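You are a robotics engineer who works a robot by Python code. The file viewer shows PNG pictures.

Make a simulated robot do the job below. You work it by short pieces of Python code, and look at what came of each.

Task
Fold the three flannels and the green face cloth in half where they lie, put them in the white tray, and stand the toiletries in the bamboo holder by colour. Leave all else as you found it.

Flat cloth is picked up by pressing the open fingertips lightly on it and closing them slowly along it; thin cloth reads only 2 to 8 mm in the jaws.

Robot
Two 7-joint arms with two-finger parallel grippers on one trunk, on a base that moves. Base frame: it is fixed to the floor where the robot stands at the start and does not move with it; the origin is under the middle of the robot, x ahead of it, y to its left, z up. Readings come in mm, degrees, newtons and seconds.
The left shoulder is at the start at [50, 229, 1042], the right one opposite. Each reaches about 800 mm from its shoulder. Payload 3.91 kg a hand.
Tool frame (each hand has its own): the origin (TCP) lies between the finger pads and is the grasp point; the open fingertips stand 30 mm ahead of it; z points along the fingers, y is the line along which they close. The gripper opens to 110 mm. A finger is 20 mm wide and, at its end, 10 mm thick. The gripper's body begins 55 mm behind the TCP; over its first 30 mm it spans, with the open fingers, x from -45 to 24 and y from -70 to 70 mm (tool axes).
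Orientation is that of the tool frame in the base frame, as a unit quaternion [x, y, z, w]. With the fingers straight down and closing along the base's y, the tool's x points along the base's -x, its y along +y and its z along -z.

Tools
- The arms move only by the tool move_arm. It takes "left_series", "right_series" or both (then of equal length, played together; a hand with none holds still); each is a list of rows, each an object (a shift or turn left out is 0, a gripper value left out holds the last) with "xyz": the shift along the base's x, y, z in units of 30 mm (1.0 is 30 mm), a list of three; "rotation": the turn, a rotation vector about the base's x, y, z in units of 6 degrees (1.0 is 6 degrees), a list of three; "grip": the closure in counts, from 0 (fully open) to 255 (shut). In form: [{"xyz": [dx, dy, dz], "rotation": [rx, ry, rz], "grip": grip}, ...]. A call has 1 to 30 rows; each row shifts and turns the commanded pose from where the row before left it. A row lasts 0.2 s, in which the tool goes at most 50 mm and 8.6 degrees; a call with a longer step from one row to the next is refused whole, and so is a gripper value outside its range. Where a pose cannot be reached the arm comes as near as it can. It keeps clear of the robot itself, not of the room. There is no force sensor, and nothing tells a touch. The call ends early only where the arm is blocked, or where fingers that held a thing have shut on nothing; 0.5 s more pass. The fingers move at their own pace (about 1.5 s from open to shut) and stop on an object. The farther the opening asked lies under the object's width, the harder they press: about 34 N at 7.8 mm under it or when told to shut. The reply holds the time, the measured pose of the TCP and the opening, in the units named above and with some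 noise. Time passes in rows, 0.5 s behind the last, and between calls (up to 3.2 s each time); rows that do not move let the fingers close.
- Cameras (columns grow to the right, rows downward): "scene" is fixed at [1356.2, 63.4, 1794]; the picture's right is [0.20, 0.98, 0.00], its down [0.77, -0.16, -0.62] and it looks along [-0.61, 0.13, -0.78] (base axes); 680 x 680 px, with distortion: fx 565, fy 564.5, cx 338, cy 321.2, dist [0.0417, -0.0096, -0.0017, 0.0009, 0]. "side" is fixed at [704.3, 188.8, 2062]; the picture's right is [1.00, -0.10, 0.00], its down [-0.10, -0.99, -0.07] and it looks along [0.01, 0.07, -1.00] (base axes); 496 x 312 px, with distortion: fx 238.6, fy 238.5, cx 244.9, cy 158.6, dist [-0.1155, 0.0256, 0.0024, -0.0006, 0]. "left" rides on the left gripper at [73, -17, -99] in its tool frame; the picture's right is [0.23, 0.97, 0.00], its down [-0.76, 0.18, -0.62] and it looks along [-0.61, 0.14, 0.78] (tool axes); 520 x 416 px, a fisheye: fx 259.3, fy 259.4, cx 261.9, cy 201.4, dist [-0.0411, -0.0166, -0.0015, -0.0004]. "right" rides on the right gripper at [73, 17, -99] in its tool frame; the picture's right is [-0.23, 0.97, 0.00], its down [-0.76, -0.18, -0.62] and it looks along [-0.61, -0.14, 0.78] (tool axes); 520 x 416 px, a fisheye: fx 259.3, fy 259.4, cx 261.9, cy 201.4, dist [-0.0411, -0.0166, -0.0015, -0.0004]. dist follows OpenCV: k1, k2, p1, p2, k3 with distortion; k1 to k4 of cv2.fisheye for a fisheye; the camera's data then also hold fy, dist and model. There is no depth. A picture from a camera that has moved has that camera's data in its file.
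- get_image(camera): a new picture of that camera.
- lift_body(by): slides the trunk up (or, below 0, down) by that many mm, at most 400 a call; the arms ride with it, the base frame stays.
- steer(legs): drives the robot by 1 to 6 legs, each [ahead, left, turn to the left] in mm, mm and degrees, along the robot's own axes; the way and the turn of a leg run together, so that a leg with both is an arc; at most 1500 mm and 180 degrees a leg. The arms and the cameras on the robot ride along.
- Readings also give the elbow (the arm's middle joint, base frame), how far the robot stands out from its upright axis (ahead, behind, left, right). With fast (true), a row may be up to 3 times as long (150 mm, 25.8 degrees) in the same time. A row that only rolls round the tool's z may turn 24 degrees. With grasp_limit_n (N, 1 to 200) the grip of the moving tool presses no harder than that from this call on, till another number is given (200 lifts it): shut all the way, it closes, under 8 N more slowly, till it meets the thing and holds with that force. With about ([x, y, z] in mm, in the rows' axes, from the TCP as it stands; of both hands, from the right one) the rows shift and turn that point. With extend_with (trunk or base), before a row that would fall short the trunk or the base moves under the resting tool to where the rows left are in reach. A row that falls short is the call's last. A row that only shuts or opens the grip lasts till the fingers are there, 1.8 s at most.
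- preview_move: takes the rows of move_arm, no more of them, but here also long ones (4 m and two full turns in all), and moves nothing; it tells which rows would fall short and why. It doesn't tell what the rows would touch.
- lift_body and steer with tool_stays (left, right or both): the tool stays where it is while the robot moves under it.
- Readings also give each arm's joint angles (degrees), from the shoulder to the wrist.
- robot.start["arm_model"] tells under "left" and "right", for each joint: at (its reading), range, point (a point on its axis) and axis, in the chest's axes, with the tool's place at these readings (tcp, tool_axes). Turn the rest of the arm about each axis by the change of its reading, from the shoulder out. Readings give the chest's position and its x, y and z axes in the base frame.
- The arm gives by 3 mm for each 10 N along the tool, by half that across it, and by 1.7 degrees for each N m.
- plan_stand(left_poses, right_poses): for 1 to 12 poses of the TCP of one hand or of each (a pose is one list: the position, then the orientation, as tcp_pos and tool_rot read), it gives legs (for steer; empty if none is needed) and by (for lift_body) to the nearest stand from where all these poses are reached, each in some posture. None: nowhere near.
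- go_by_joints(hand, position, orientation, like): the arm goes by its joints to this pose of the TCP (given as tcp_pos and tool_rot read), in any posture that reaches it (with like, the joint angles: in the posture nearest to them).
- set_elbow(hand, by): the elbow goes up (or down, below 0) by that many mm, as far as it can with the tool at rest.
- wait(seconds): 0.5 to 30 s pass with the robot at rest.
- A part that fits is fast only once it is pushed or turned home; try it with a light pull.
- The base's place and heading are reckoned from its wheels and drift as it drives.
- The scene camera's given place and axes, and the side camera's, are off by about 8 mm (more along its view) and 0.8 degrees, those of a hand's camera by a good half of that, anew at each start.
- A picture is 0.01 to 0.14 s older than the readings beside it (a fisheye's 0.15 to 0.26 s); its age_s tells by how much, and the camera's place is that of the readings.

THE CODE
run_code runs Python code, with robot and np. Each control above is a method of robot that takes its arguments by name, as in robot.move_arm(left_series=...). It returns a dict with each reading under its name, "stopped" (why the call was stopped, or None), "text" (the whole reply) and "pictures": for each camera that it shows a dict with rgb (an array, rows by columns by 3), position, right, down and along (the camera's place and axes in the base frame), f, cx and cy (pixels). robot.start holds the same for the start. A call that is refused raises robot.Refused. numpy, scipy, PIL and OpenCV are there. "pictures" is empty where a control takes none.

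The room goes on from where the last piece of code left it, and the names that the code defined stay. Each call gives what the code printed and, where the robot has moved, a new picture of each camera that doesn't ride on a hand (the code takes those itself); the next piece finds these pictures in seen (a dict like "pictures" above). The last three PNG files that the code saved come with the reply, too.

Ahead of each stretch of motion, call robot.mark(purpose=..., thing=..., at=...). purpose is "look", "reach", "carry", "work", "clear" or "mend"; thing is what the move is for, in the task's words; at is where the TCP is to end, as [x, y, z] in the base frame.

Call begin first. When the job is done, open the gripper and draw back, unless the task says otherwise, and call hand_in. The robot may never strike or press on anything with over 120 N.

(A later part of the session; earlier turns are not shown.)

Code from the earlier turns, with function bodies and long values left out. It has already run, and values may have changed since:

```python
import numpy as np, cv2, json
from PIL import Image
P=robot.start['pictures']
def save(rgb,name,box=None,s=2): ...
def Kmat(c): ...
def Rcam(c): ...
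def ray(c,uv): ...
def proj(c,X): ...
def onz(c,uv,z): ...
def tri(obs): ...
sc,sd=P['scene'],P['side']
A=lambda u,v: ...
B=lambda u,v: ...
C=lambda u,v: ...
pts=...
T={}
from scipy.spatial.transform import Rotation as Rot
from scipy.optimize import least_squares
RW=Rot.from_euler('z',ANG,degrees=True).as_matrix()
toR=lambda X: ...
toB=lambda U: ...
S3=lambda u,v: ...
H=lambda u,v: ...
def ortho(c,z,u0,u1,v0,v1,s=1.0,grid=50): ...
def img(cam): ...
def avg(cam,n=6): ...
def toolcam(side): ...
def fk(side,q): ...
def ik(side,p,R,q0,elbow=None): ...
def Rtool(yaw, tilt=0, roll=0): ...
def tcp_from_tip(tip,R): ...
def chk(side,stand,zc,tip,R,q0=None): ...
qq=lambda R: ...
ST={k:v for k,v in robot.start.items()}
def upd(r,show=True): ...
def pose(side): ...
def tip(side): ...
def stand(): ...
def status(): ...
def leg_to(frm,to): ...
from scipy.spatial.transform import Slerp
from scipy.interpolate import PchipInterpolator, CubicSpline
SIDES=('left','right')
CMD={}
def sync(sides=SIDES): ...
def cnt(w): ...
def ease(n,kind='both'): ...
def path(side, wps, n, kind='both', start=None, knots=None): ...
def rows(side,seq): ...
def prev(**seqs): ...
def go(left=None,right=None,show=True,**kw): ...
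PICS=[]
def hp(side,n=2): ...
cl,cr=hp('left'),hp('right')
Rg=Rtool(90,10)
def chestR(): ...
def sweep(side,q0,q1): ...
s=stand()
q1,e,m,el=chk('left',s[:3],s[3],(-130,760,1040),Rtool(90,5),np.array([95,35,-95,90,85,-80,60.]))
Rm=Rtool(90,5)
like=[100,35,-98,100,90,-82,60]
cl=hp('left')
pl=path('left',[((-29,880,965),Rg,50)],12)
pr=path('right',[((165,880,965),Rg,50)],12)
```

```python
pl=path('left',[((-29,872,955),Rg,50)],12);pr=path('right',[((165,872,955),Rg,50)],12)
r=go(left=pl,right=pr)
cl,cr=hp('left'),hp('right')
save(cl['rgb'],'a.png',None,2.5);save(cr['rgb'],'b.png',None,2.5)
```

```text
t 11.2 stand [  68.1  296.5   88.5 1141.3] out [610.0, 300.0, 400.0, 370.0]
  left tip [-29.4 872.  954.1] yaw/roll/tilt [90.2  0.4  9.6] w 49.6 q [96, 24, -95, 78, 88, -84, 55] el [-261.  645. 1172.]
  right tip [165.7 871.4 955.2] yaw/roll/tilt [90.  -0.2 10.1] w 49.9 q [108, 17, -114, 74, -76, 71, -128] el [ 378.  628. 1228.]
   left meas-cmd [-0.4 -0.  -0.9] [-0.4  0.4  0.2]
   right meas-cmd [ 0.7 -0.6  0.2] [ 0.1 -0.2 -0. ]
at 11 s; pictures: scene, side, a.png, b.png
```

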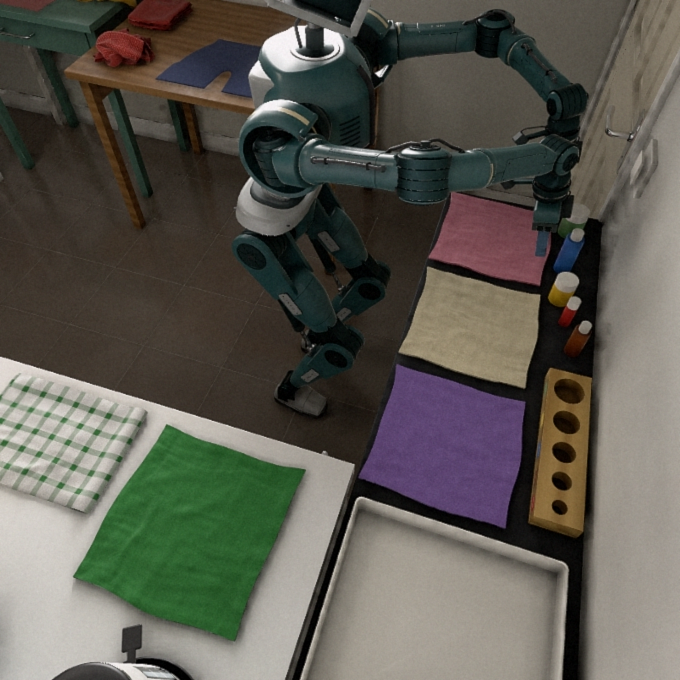

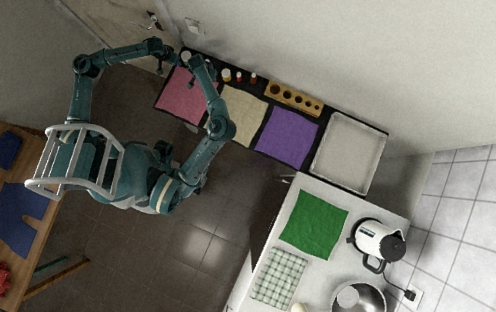

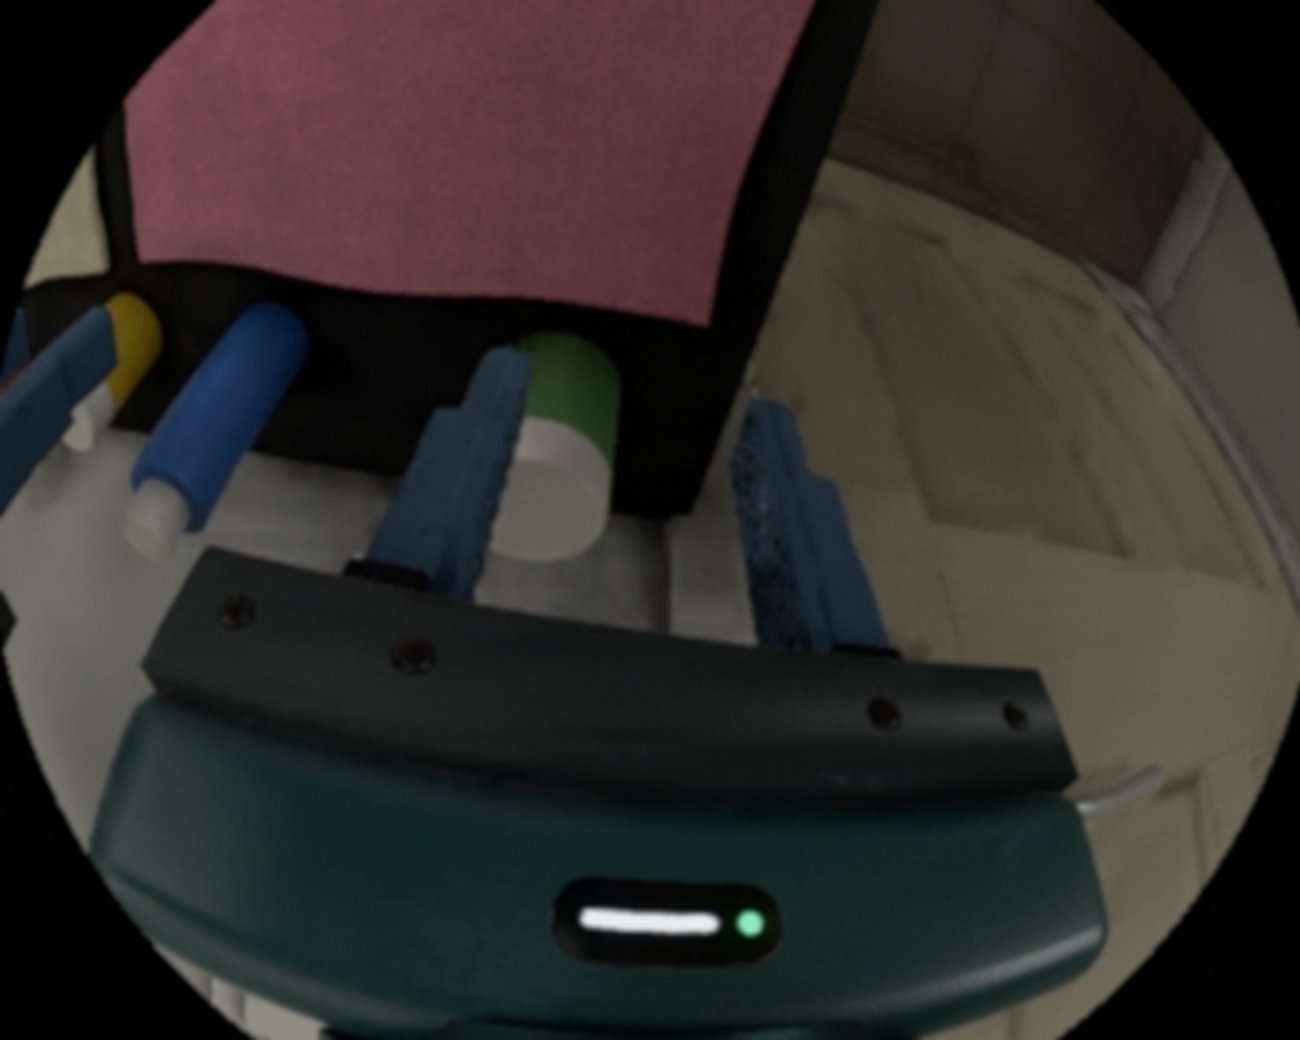

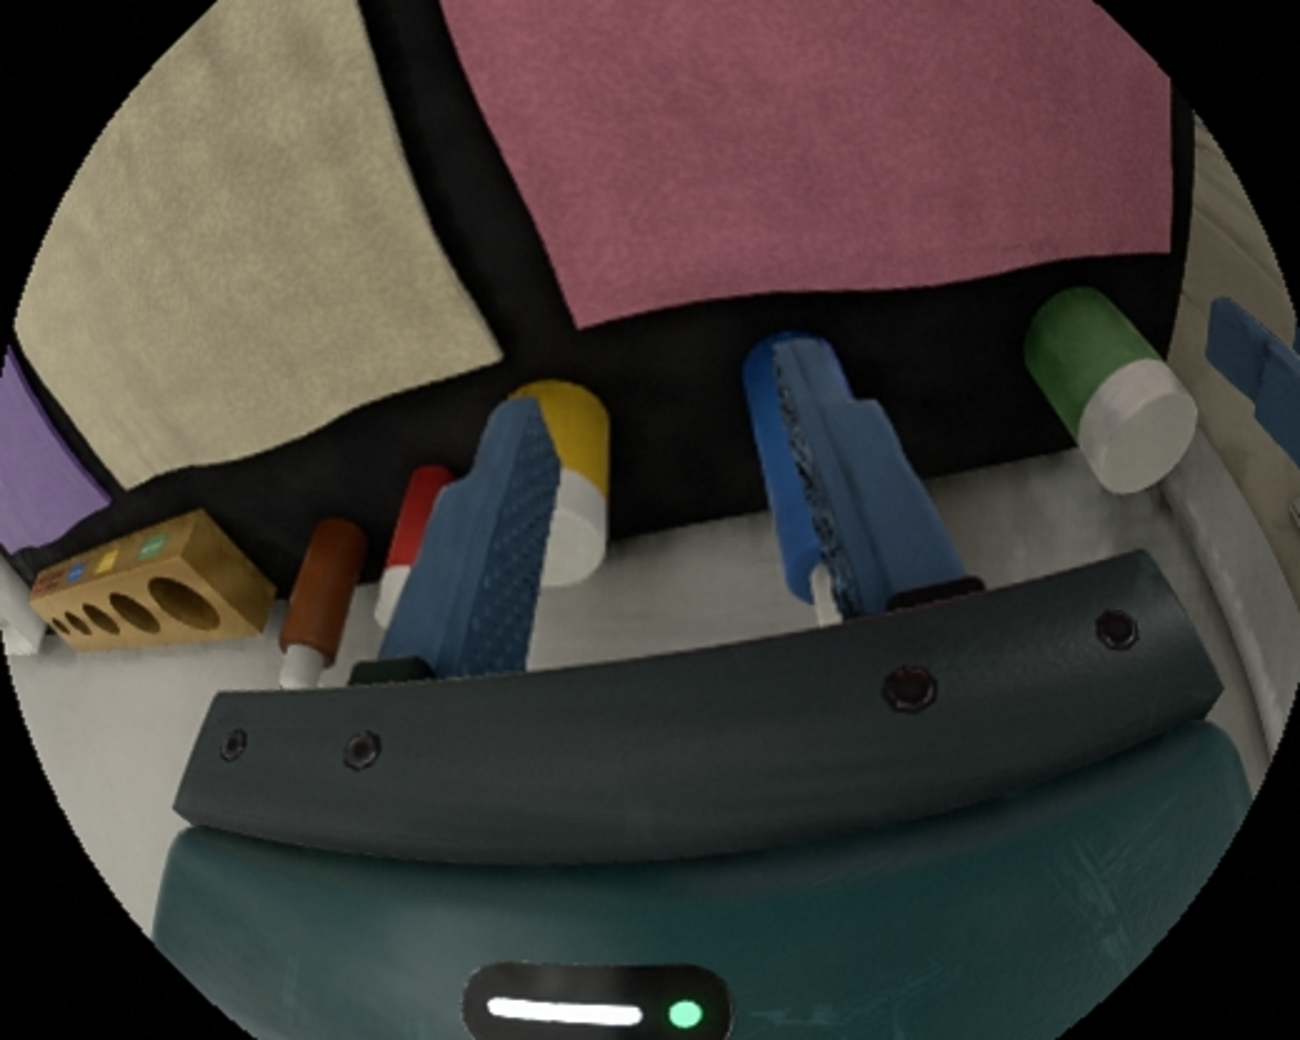

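```python
def nominal_toolcam(side):
    s=-1 if side=='left' else 1
    L=[]
    for c in PICS:
        if c['side']==side:
            p,R=c['tool'];L.append(np.array([toR(c[k])@R for k in('right','down','along')]))
    M=Rot.from_matrix(np.array(L)).mean().as_matrix()
    return np.array([73,17.*s,-99]),M
for c in PICS:
    p,R=c['tool'];print(c['side'],((toR(c['position'])-p)@R).round(1),(toR(c['along'])@R).round(4))
NOM={s:nominal_toolcam(s) for s in SIDES}
def mk(c,pos,M):
    d={k:c[k] for k in('f','fy','cx','cy','dist','model')};d.update(position=pos,right=M[0],down=M[1],along=M[2])
    if 'rgb' in c:d['rgb']=c['rgb']
    return d
rv=lambda x:Rot.from_rotvec(np.radians(x)).as_matrix()
GF={'left':{'s-b':(237,611),'s-a':(414,656),'s+a':(884,714),'s+b':(1016,716),'r-1':(207,548),'r-2':(143,663),'r+1':(1037,670),'r+2':(1077,775),
 ('n',-55):(404,336),('n',55):(868,426),('f',55):(840,482),('n',-24.8):(531,353),('n',24.8):(752,401),('f',24.8):(731,457)},
 'right':{'s-b':(233,745),'s-a':(362,750),'s+a':(910,689),'s+b':(1117,629),'r-1':(218,692),'r-2':(173,808),'r+1':(1143,549),'r+2':(1223,688),
 ('n',-55):(415,428),('n',55):(908,322),('f',-55):(447,490),('n',-25):(537,398),('n',25):(774,346),('f',-25):(560,460)}}
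def gfeat(k,g):
    a,b,zs,h,z1,z2,xr,xn,xf=g
    if isinstance(k,tuple): return np.array([xn if k[0]=='n' else -xf,k[1],30])
    sg=1 if k[1]=='+' else -1
    if k[0]=='s': return np.array([xr,sg*(a if k[2]=='a' else b),zs])
    return np.array([xr,sg*h,z1 if k[2]=='1' else z2])
for s in SIDES:
    for k in GF[s]: GF[s][k]=H(*GF[s][k])
start_pics=[]
for s in SIDES:
    c=dict(P[s]);c['side']=s;c['tool']=(toR(robot.start[s+'_tcp_pos']),RW.T@Rot.from_quat(robot.start[s+'_tool_rot']).as_matrix());start_pics.append(c)
VIEWS=[(start_pics[0],0,{'pinkFL':(1016,347),'pinkBL':(1124,568),'pinkFR':(694,594),'beiFL':(672,619),'green':(1113,676)}),
(start_pics[1],0,{'pinkFR':(1165,394),'pinkBR':(1257,471),'beiFL':(1153,424),'beiBL':(1245,495)}),
(PICS[0],1,{'pinkFL':(284,254),'pinkFR':(78,264),'beiFL':(68,271),'beiBL':(110,489)}),
(PICS[1],1,{'pinkFL':(777,224),'pinkFR':(467,304),'pinkBL':(818,487),'pinkBR':(565,538),'beiFL':(438,323),'beiFR':(236,404),'beiBL':(541,549),'purFL':(221,419),'purFR':(116,474),'purBR':(211,614),'green':(780,569),'blue':(645,630),'yellow':(554,610),'red':(501,637)}),
(PICS[2],1,{'pinkBL':(477,391),'pinkBR':(151,347),'beiBL':(132,349),'blue':(163,511),'yellow':(106,439)}),
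(PICS[3],1,{'pinkBL':(709,326),'pinkBR':(139,263),'beiBL':(109,270),'blue':(152,531)}),
(PICS[4],1,{'pinkBL':(1171,251),'pinkBR':(579,329),'beiBL':(503,357),'beiBR':(126,490),'purBL':(111,502),'green':(1141,442),'h1':(185,603),'h2':(135,613),'h3':(101,620),'h4':(79,622)})]
VIEWS=[(c,st,{k:H(*v) for k,v in o.items()}) for c,st,o in VIEWS]
FIX={k:v for k,v in pts.items() if k not in('wcorner','cBL','trayFL','trayBL')}
X0={k:toR(T[k]) for k in FIX}
def BA():
    names=list(X0);ns=max(v[1] for v in VIEWS)+1;nv=len(VIEWS)
    def unpack(x):
        i=0;o={}
        for k,n in(('sc',6),('sd',6),('left',6),('right',6),('g',9),('zc',3),('armleft',6),('armright',6),('st',3*ns),('v',6*nv),('X',3*len(names))):
            o[k]=x[i:i+n];i+=n
        o['st']=o['st'].reshape(-1,3);o['v']=o['v'].reshape(-1,6);o['X']=dict(zip(names,o['X'].reshape(-1,3)));return o
    def fixedcam(c,d): return mk(c,toR(c['position'])+d[:3],np.array([toR(c[k]) for k in('right','down','along')])@rv(d[3:]).T)
    def tcam(s,d): return mk(P[s],NOM[s][0]+d[:3],NOM[s][1]@rv(d[3:]).T)
    def f(x):
        o=unpack(x);r=[]
        for nm,c,j in(('sc',sc,0),('sd',sd,1)):
            cc=fixedcam(c,o[nm]);ks=list(FIX);r+=list(((proj(cc,np.array([o['X'][k] for k in ks]))-np.array([FIX[k][j] for k in ks]))/0.5).ravel())
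            r+=list(o[nm][:3]/7)+list(o[nm][3:]/0.6)
        for s in SIDES:
            cc=tcam(s,o[s]);ks=list(GF[s]);r+=list(((proj(cc,np.array([gfeat(k,o['g']) for k in ks]))-np.array([GF[s][k] for k in ks]))/0.8).ravel())
            r+=list(o[s][:3]/3.5)+list(o[s][3:]/0.4)+list(o['arm'+s][:3]/2.5)+list(o['arm'+s][3:]/0.3)
        r+=[(o['g'][4]+55)/1.5,(o['g'][6]-24)/3,(o['g'][7]-o['g'][8])/1]
        r+=list(o['st'][0]/0.1)+list((np.diff(o['st'],axis=0)/np.array([10,10,1])).ravel())
        for (c,st,ob),dv in zip(VIEWS,o['v']):
            s=c['side'];t=tcam(s,o[s]);p,R=c['tool'];a=o['arm'+s];p=p+dv[:3]+R@a[:3];R=rv(dv[3:])@R@rv(a[3:])
            D=rv([0,0,o['st'][st][2]]);cen=np.r_[c.get('stand',np.zeros(4))[:2],0];p=D@(p-cen)+cen+np.r_[o['st'][st][:2],0];R=D@R
            cc=mk(c,p+R@t['position'],Rcam(t)@R.T);ks=list(ob)
            r+=list(((proj(cc,np.array([o['X'][k] for k in ks]))-np.array([ob[k] for k in ks]))/0.6).ravel())
            r+=list(dv[:3]/1.5)+list(dv[3:]/0.2)
        for k in names:
            if k[:3] in('pin','bei','pur'): r.append((o['X'][k][2]-o['zc'][0])/1.0)
            elif k[0]=='g' and len(k)==2: r.append((o['X'][k][2]-o['zc'][1])/1.0)
            elif k[0]=='h' and len(k)==2: r.append((o['X'][k][2]-o['zc'][2])/0.3)
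        return np.array(r)
    x0=np.r_[np.zeros(24),[25,45,-65,53,-55,-73,24,9,9],[860,912,885],np.zeros(12+3*ns+6*nv),np.concatenate([X0[k] for k in names])]
    s=least_squares(f,x0,loss='soft_l1',x_scale='jac',max_nfev=40)
    o=unpack(s.x);cov=np.linalg.inv(s.jac.T@s.jac);sg=unpack(np.sqrt(np.diag(cov)))
    print('rms',np.sqrt(np.mean(s.fun**2)),'max',np.abs(s.fun).max())
    for k in('sc','sd','left','right','g','zc','armleft','armright','st'): print(k,o[k].round(2),sg[k].round(1))
    o['SC']=fixedcam(sc,o['sc']);o['SD']=fixedcam(sd,o['sd']);o['TC']={s_:tcam(s_,o[s_]) for s_ in SIDES}
    return o
CAL=BA()
for k,v in CAL['X'].items(): print(k,v.round(1))
```

```text
left [ 73.6 -16.4 -99. ] [-0.6064  0.142   0.7824]
right [ 73.3  17.2 -98.5] [-0.6067 -0.142   0.7821]
left [ 73.6 -16.4 -99.5] [-0.6052  0.1414  0.7834]
left [ 73.6 -16.5 -99.4] [-0.6054  0.1424  0.783 ]
right [ 73.3  16.6 -98.4] [-0.6081 -0.1391  0.7816]
rms 0.6347404572473254 max 2.818281949459911
sc [-4.3   2.68 10.38  0.12 -0.19  0.35] [5.5 5.8 5.2 0.3 0.2 0.3]
sd [10.14 -2.89 -3.64 -0.09  0.24 -0.14] [8.3 6.3 4.8 0.3 0.3 0.3]
left [ 0.54  4.02  1.42 -0.44 -0.18  0.29] [0.8 0.5 0.7 0.1 0.3 0.2]
right [-6.98 -2.36  9.86 -0.09  0.3   0.58] [0.8 0.5 0.6 0.1 0.3 0.2]
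g [ 24.65  44.97 -61.81  53.06 -53.98 -71.78  22.52   8.73   8.46] [0.5 0.9 0.6 1.  0.7 0.6 1.  0.6 0.6]
zc [868.39 916.21 896.24] [2.7 4.8 2.8]
armleft [-0.13 -1.41 -0.12  0.15 -0.07 -0.12] [2.  2.5 2.  0.2 0.3 0.2]
armright [ 1.43  2.39 -0.14  0.12  0.1  -0.12] [2.2 2.7 2.  0.2 0.3 0.2]
st [[-0.    0.   -0.01]
 [ 1.4  -6.18 -0.37]] [[0.1 0.1 0.1]
 [4.  3.5 0.3]]
pinkFL [-53.1 638.9 868.2]
pinkBL [-49.3 890.8 868.8]
pinkBR [200.9 890.1 869.1]
pinkFR [197.2 637.5 868.2]
beiFL [225.7 643.5 868.3]
beiBL [230.5 894.2 868.2]
beiBR [480.6 892.4 868.8]
beiFR [475.2 641.8 867.7]
purFL [505.8 646.  868.5]
purBL [510.  896.9 867.8]
purBR [760.  895.3 868.7]
purFR [754.7 643.9 868.3]
g1 [790.1 303.1 916.2]
g2 [790.3 561.5 916.1]
g3 [1051.2  557.   916.2]
g4 [1050.6  298.7  916.4]
h1 [479.3 965.4 896.2]
h2 [548.1 966.  896.3]
h3 [608.9 966.8 896.3]
h4 [662.3 967.5 896.2]
h5 [709.3 967.7 896.2]
green [  4.2 934.2 929.3]
blue [128.6 930.8 971.7]
yellow [224.1 932.5 924.6]
red [287.8 949.2 933.4]
brown [358.9 969.1 951.5]
at 11 s; pictures: none, as the robot has not moved
```

```python
def cam(c):
    t=CAL['TC'][c['side']];p,R=c['tool'];return mk(c,p+R@t['position'],Rcam(t)@R.T)
def fcam(c,which):
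    d=dict(CAL[which]);d['rgb']=c['rgb'];return d
def orthoR(c,z,u0,u1,v0,v1,s=1.0,grid=50,gain=1.0):
    us=u0+np.arange(int((u1-u0)*s))/s;vs=v1-np.arange(int((v1-v0)*s))/s
    U,V=np.meshgrid(us,vs);X=np.c_[U.ravel(),V.ravel(),np.full(U.size,z)]
    uv=proj(c,X).astype(np.float32).reshape(*U.shape,2)
    im=cv2.remap(np.ascontiguousarray(c['rgb']).astype(np.uint8),uv[...,0],uv[...,1],cv2.INTER_CUBIC)
    im=np.clip(im*float(gain),0,255).astype(np.uint8)
    if grid:
        ov=im.copy()
        for u in range(int(np.ceil(u0/grid))*grid,int(u1),grid):
            x=int(round((u-u0)*s));cv2.line(ov,(x,0),(x,im.shape[0]),(0,255,255),1)
        for v in range(int(np.ceil(v0/grid))*grid,int(v1),grid):
            y=int(round((v1-v)*s));cv2.line(ov,(0,y),(im.shape[1],y),(0,255,255),1)
        im=cv2.addWeighted(ov,0.25,im,0.75,0)
        for u in range(int(np.ceil(u0/grid))*grid,int(u1),grid):
            cv2.putText(im,str(u),(int((u-u0)*s)+2,12),0,0.4,(255,255,0),1)
        for v in range(int(np.ceil(v0/grid))*grid,int(v1),grid):
            cv2.putText(im,str(v),(2,int((v1-v)*s)-2),0,0.4,(255,255,0),1)
    return im
def out(im,name='a.png'): Image.fromarray(im).save(name)
ZT=868
print('L',onz(cam(cl),H(709,326),ZT).round(1),onz(cam(cl),H(139,263),ZT).round(1),onz(cam(cl),H(152,531),971.7).round(1))
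print('R',onz(cam(cr),H(1171,251),ZT).round(1),onz(cam(cr),H(579,329),ZT).round(1))
print(tri([(cam(cl),H(709,326)),(cam(cr),H(1171,251))]),tri([(cam(cl),H(139,263)),(cam(cr),H(579,329))]))
out(np.vstack([orthoR(cam(c),ZT,-120,280,760,1000,3,20,1.5) for c in(cl,cr)]))
```

```text
L [-57.7 898.  868. ] [195.3 899.4 868. ] [121.  938.4 971.7]
R [-54.7 899.2 868. ] [198.1 899.9 868. ]
(array([-58.5756389 , 900.94101507, 864.07096858]), [0.5250511581722864, 0.5250511581720904]) (array([198.94782194, 901.66823465, 864.65166918]), [0.2195788622233397, 0.21957886222309128])
at 11 s; pictures: a.png
```

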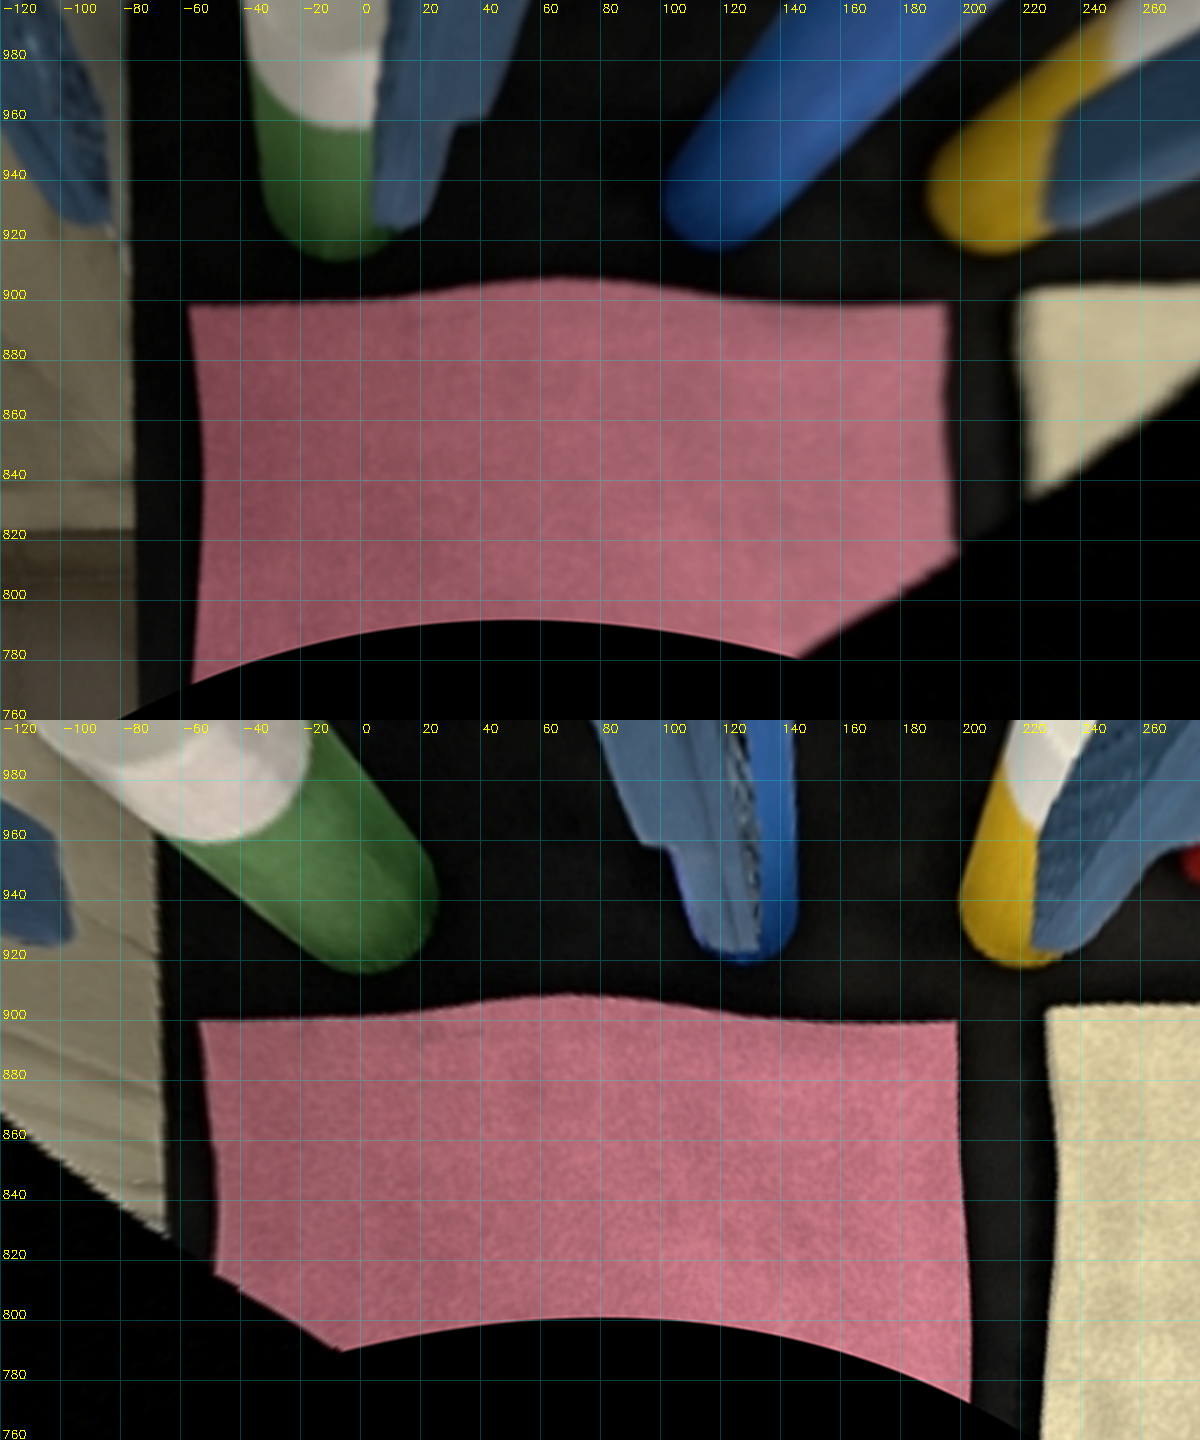

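```python
Rg=Rtool(90,14)
robot.mark(purpose='reach',thing='pink flannel',at=toB(tcp_from_tip((166,890,864),Rg)).tolist())
pl=path('left',[((-24,886,905),Rg,50),((-24,890,866),Rg,50)],6);pr=path('right',[((166,886,905),Rg,50),((166,890,866),Rg,50)],6)
r=go(left=pl,right=pr)
cl,cr=hp('left'),hp('right')
def two(cl,cr,name='a.png',s=1.6,g=1.4): save(np.clip(np.hstack([cl['rgb'][:300],cr['rgb'][:300]])*g,0,255),name,None,s)
two(cl,cr)
```

```text
t 13.0 stand [  68.2  295.1   88.5 1143. ] out [620.0, 300.0, 400.0, 360.0]
  left tip [-24.5 889.7 870. ] yaw/roll/tilt [90.   0.  13.9] w 49.5 q [88, 23, -99, 75, 79, -72, 57] el [-253.  648. 1132.]
  right tip [166.6 889.8 869.6] yaw/roll/tilt [89.8 -0.  14.3] w 49.8 q [100, 15, -120, 72, -84, 60, -125] el [ 368.  640. 1187.]
   left meas-cmd [-0.5 -0.3  4. ] [-0.1  0.  -0. ]
   right meas-cmd [ 0.6 -0.2  3.6] [ 0.3 -0.  -0.2]
at 13 s; pictures: scene, side, a.png
```

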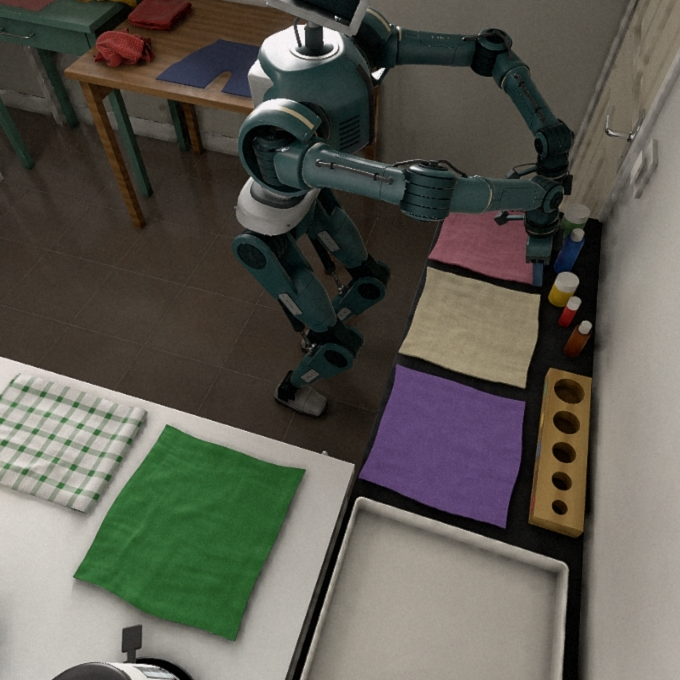

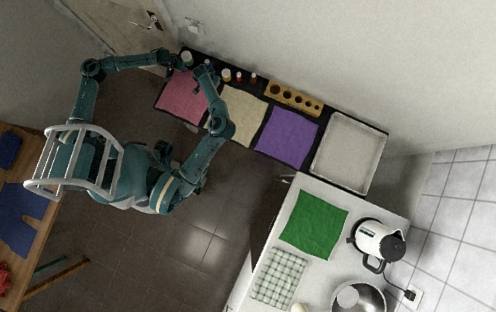

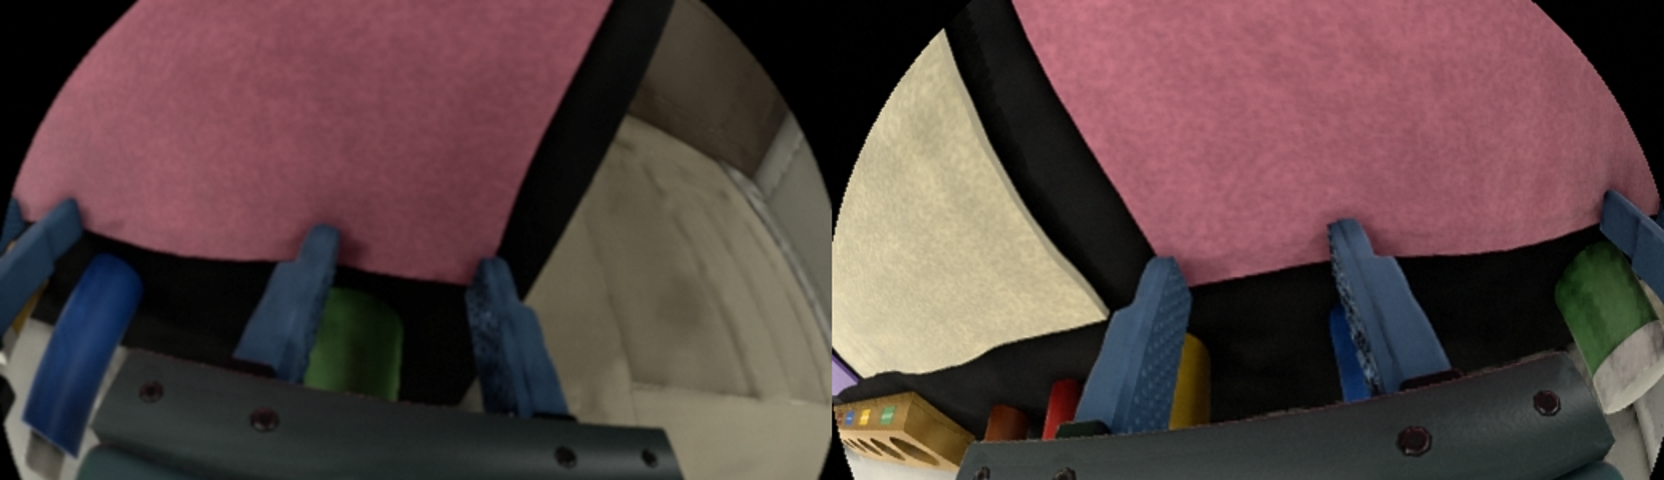

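```python
robot.mark(purpose='work',thing='pink flannel',at=toB(tcp_from_tip((145,890,867),Rg)).tolist())
ws=[44,38,32,26,20,14,0,0,0];sh=[3,6,9,12,15,18,20,21,21]
pl=[((-24+s,890,867),Rg,w) for s,w in zip(sh,ws)];pr=[((166-s,890,867),Rg,w) for s,w in zip(sh,ws)]
r=prev(left=pl,right=pr)
if 'every row' in r['text']:
    r=go(left=pl,right=pr)
    cl,cr=hp('left'),hp('right');two(cl,cr)
```

```text
left_series 9 max step 3.2 0.0
right_series 9 max step 3.2 0.0
every row is in reach
t 14.8 stand [  68.1  295.4   88.5 1142.8] out [620.0, 300.0, 380.0, 350.0]
  left tip [ -5.5 889.3 870. ] yaw/roll/tilt [90.   0.3 14.1] w 5.5 q [88, 20, -99, 74, 79, -73, 58] el [-237.  653. 1131.]
  right tip [147.3 889.9 870.3] yaw/roll/tilt [89.8 -0.3 14.4] w 6.1 q [100, 12, -119, 70, -84, 60, -124] el [ 352.  643. 1185.]
   left meas-cmd [-2.5 -0.7  3. ] [0.1 0.3 0. ]
   right meas-cmd [ 2.3 -0.1  3.3] [ 0.4 -0.3 -0.2]
at 15 s; pictures: scene, side, a.png
```

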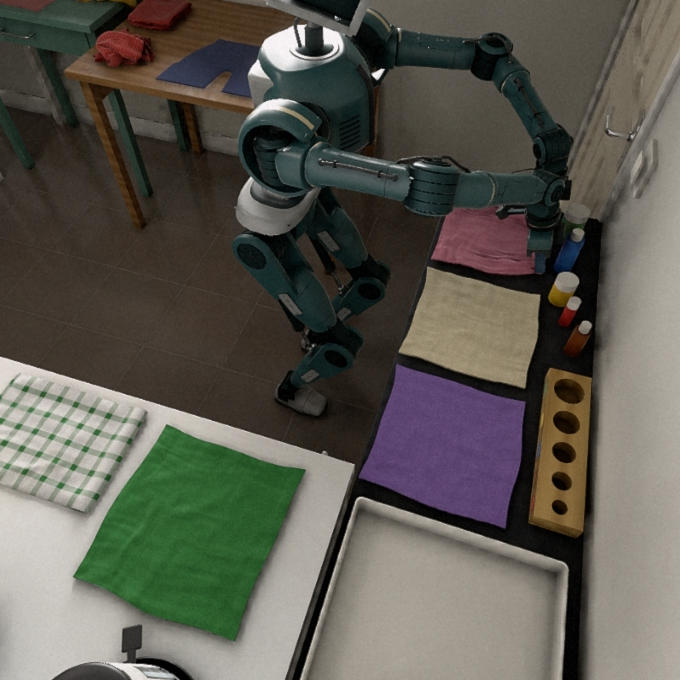

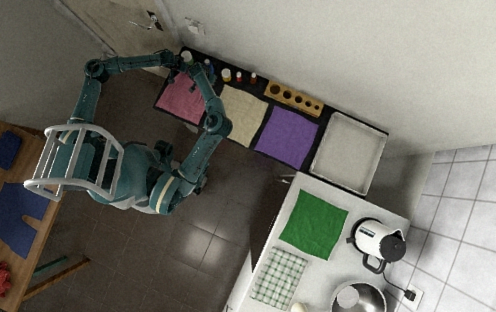

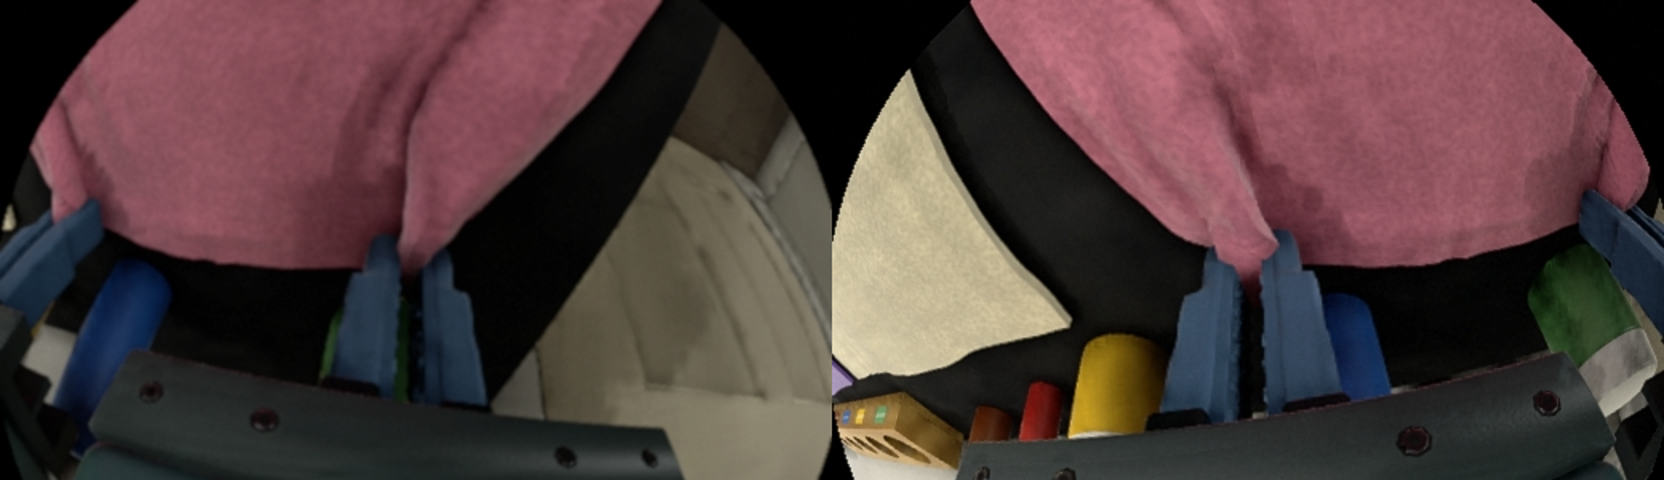

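```python
def arc(u,ph0,ph1,n,vc=773,rv_=117,rz=100,z0=870,t0=14,t1=42,yaw=90):
    o=[]
    for t in ease(n):
        ph=np.radians(ph0+(ph1-ph0)*t)
        o.append(((u,vc+rv_*np.cos(ph),z0+rz*np.sin(ph)),Rtool(yaw,t0+(t1-t0)*ph/np.pi),None))
    return o
robot.mark(purpose='work',thing='pink flannel',at=toB((140,640,905)).tolist())
pl=arc(-4,0,140,14);pr=arc(146,0,140,14)
r=prev(left=pl+arc(-4,140,175,5),right=pr+arc(146,140,175,5))
if 'every row' in r['text']:
    r=go(left=pl,right=pr)
    cl,cr=hp('left'),hp('right');two(cl,cr)
    c=img('scene');save(c['rgb'],'b.png',(380,130,620,330),5)
    c=img('side');save(c['rgb'],'c.png',(120,30,260,150),7)
```

```text
left_series 19 max step 24.2 1.8
right_series 19 max step 24.2 1.8
every row is in reach
t 18.2 stand [  68.5  296.7   88.5 1142.5] out [400.0, 300.0, 430.0, 380.0]
  left tip [ -4.4 683.1 934.3] yaw/roll/tilt [90.   0.2 35.2] w 5.2 q [98, 30, -104, 138, 54, -91, 112] el [-287.  634. 1176.]
  right tip [145.8 682.9 934.4] yaw/roll/tilt [90.1  0.1 35.9] w 5.0 q [121, 18, -123, 136, -121, 70, -56] el [ 387.  601. 1286.]
   left meas-cmd [-0.4 -0.3  0. ] [-0.6  0.2 -0. ]
   right meas-cmd [-0.2 -0.4  0.1] [0.1 0.1 0.1]
at 18 s; pictures: scene, side, a.png, b.png, c.png
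```

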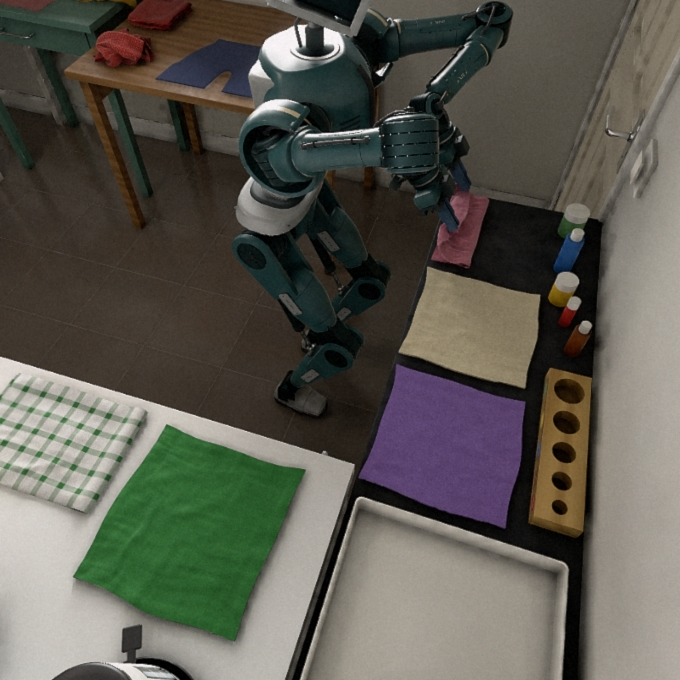

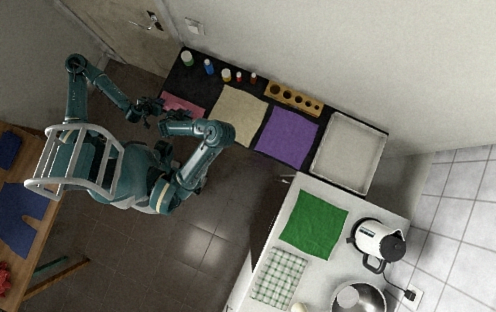

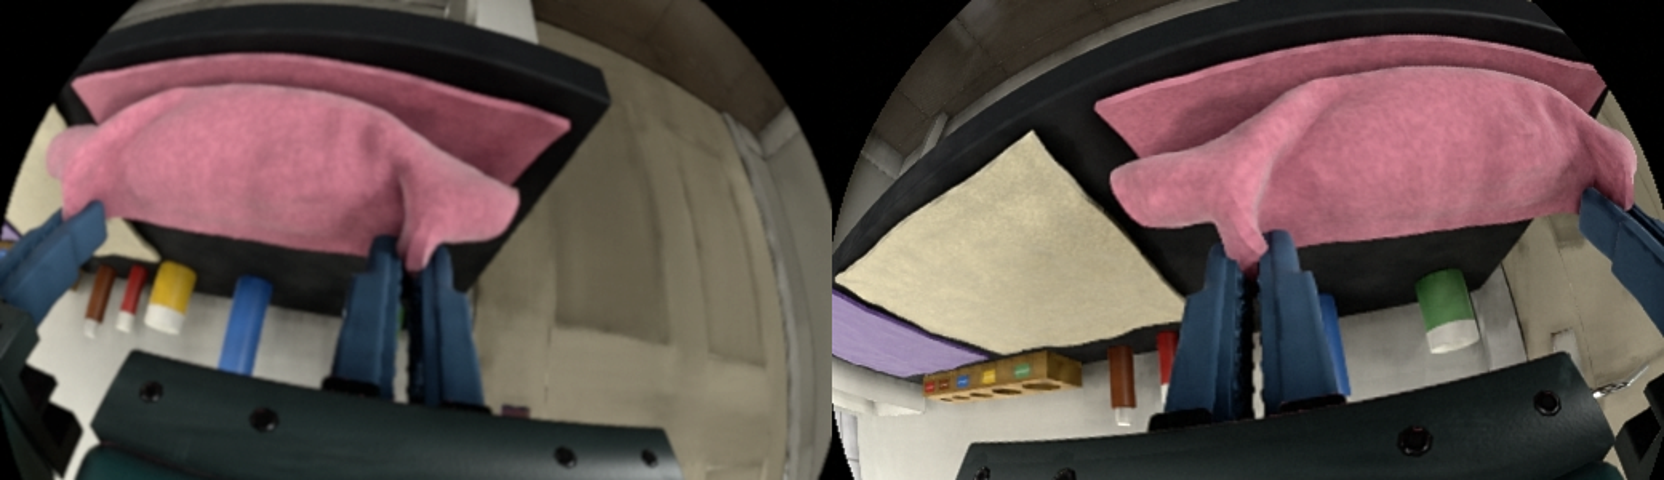

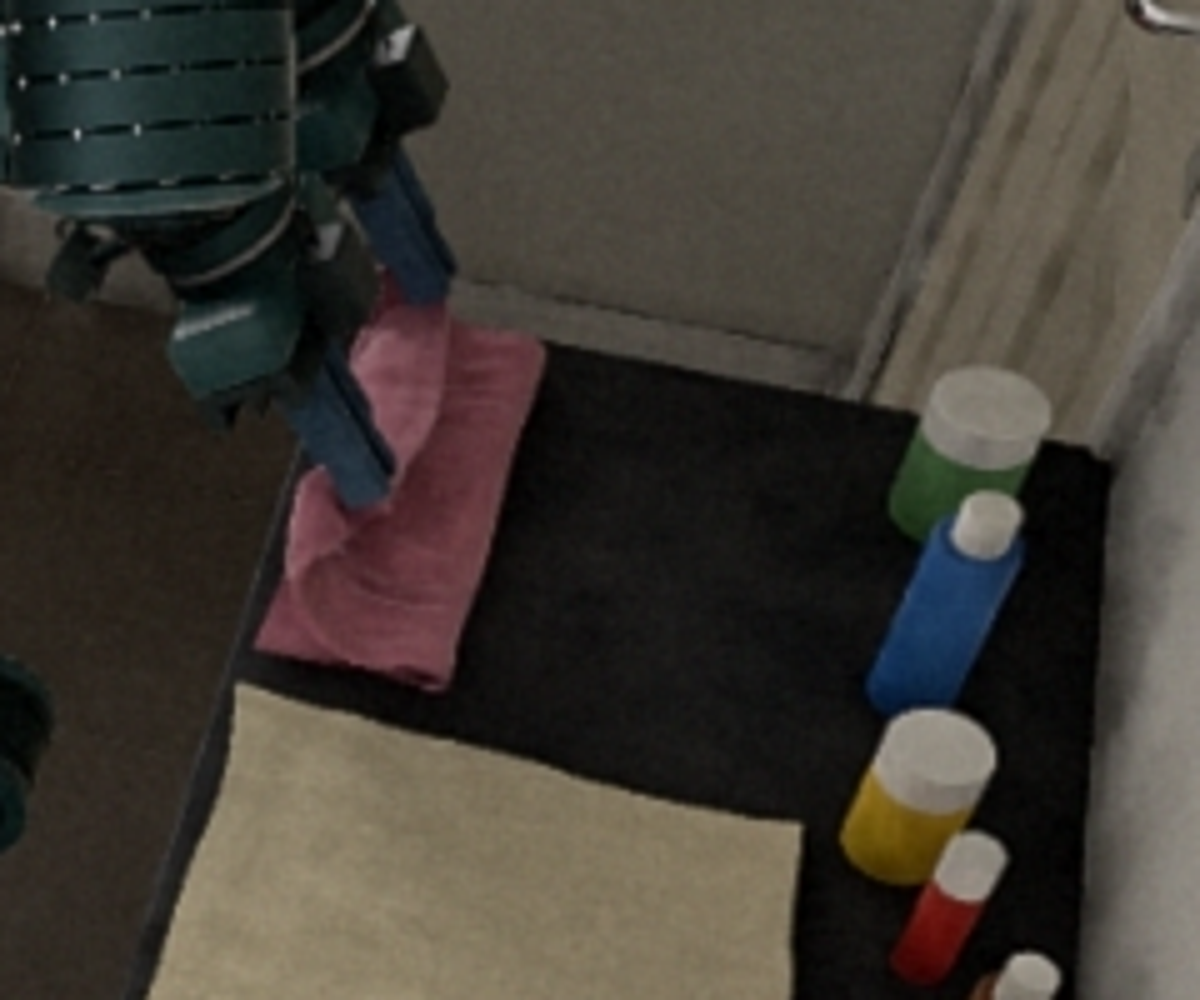

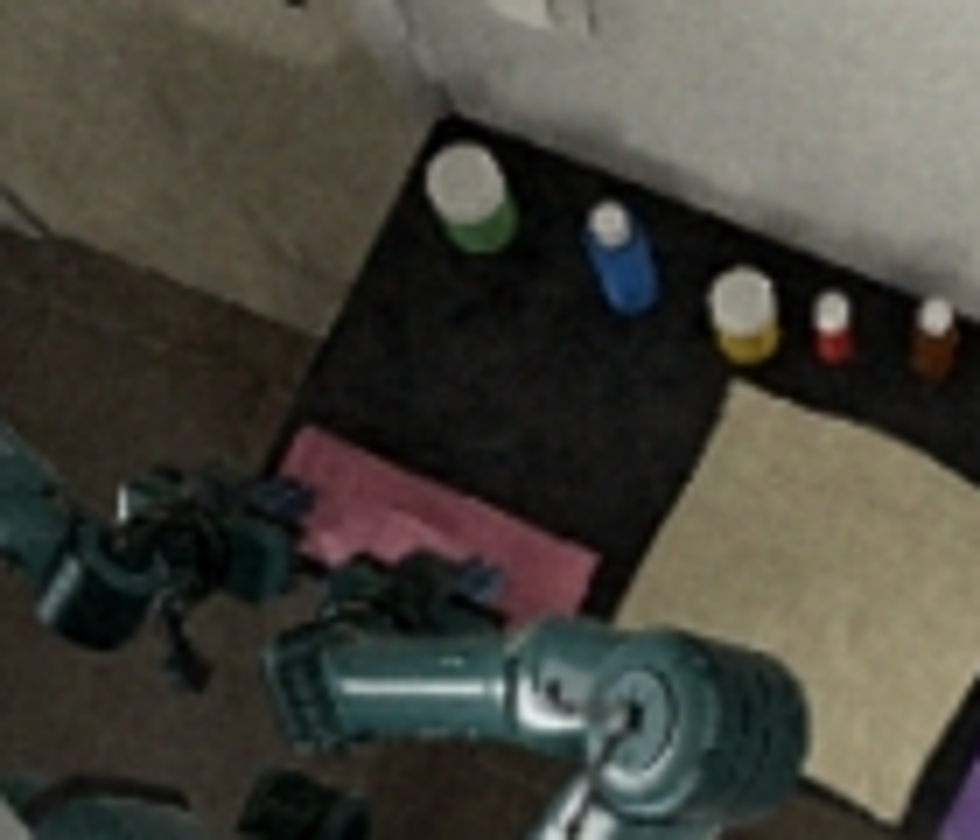

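```python
s1=avg('scene',3);s2=avg('side',3)
a=orthoR(fcam(s1,'SC'),872,-120,300,580,820,3,20,1.5);b=orthoR(fcam(s2,'SD'),872,-120,300,580,820,3,20,1.5)
out(np.vstack([a,b]))
out(np.vstack([orthoR(cam(c),868,-120,300,580,820,3,20,1.5) for c in(cl,cr)]),'b.png')
```

```text
at 18 s; pictures: a.png, b.png
```

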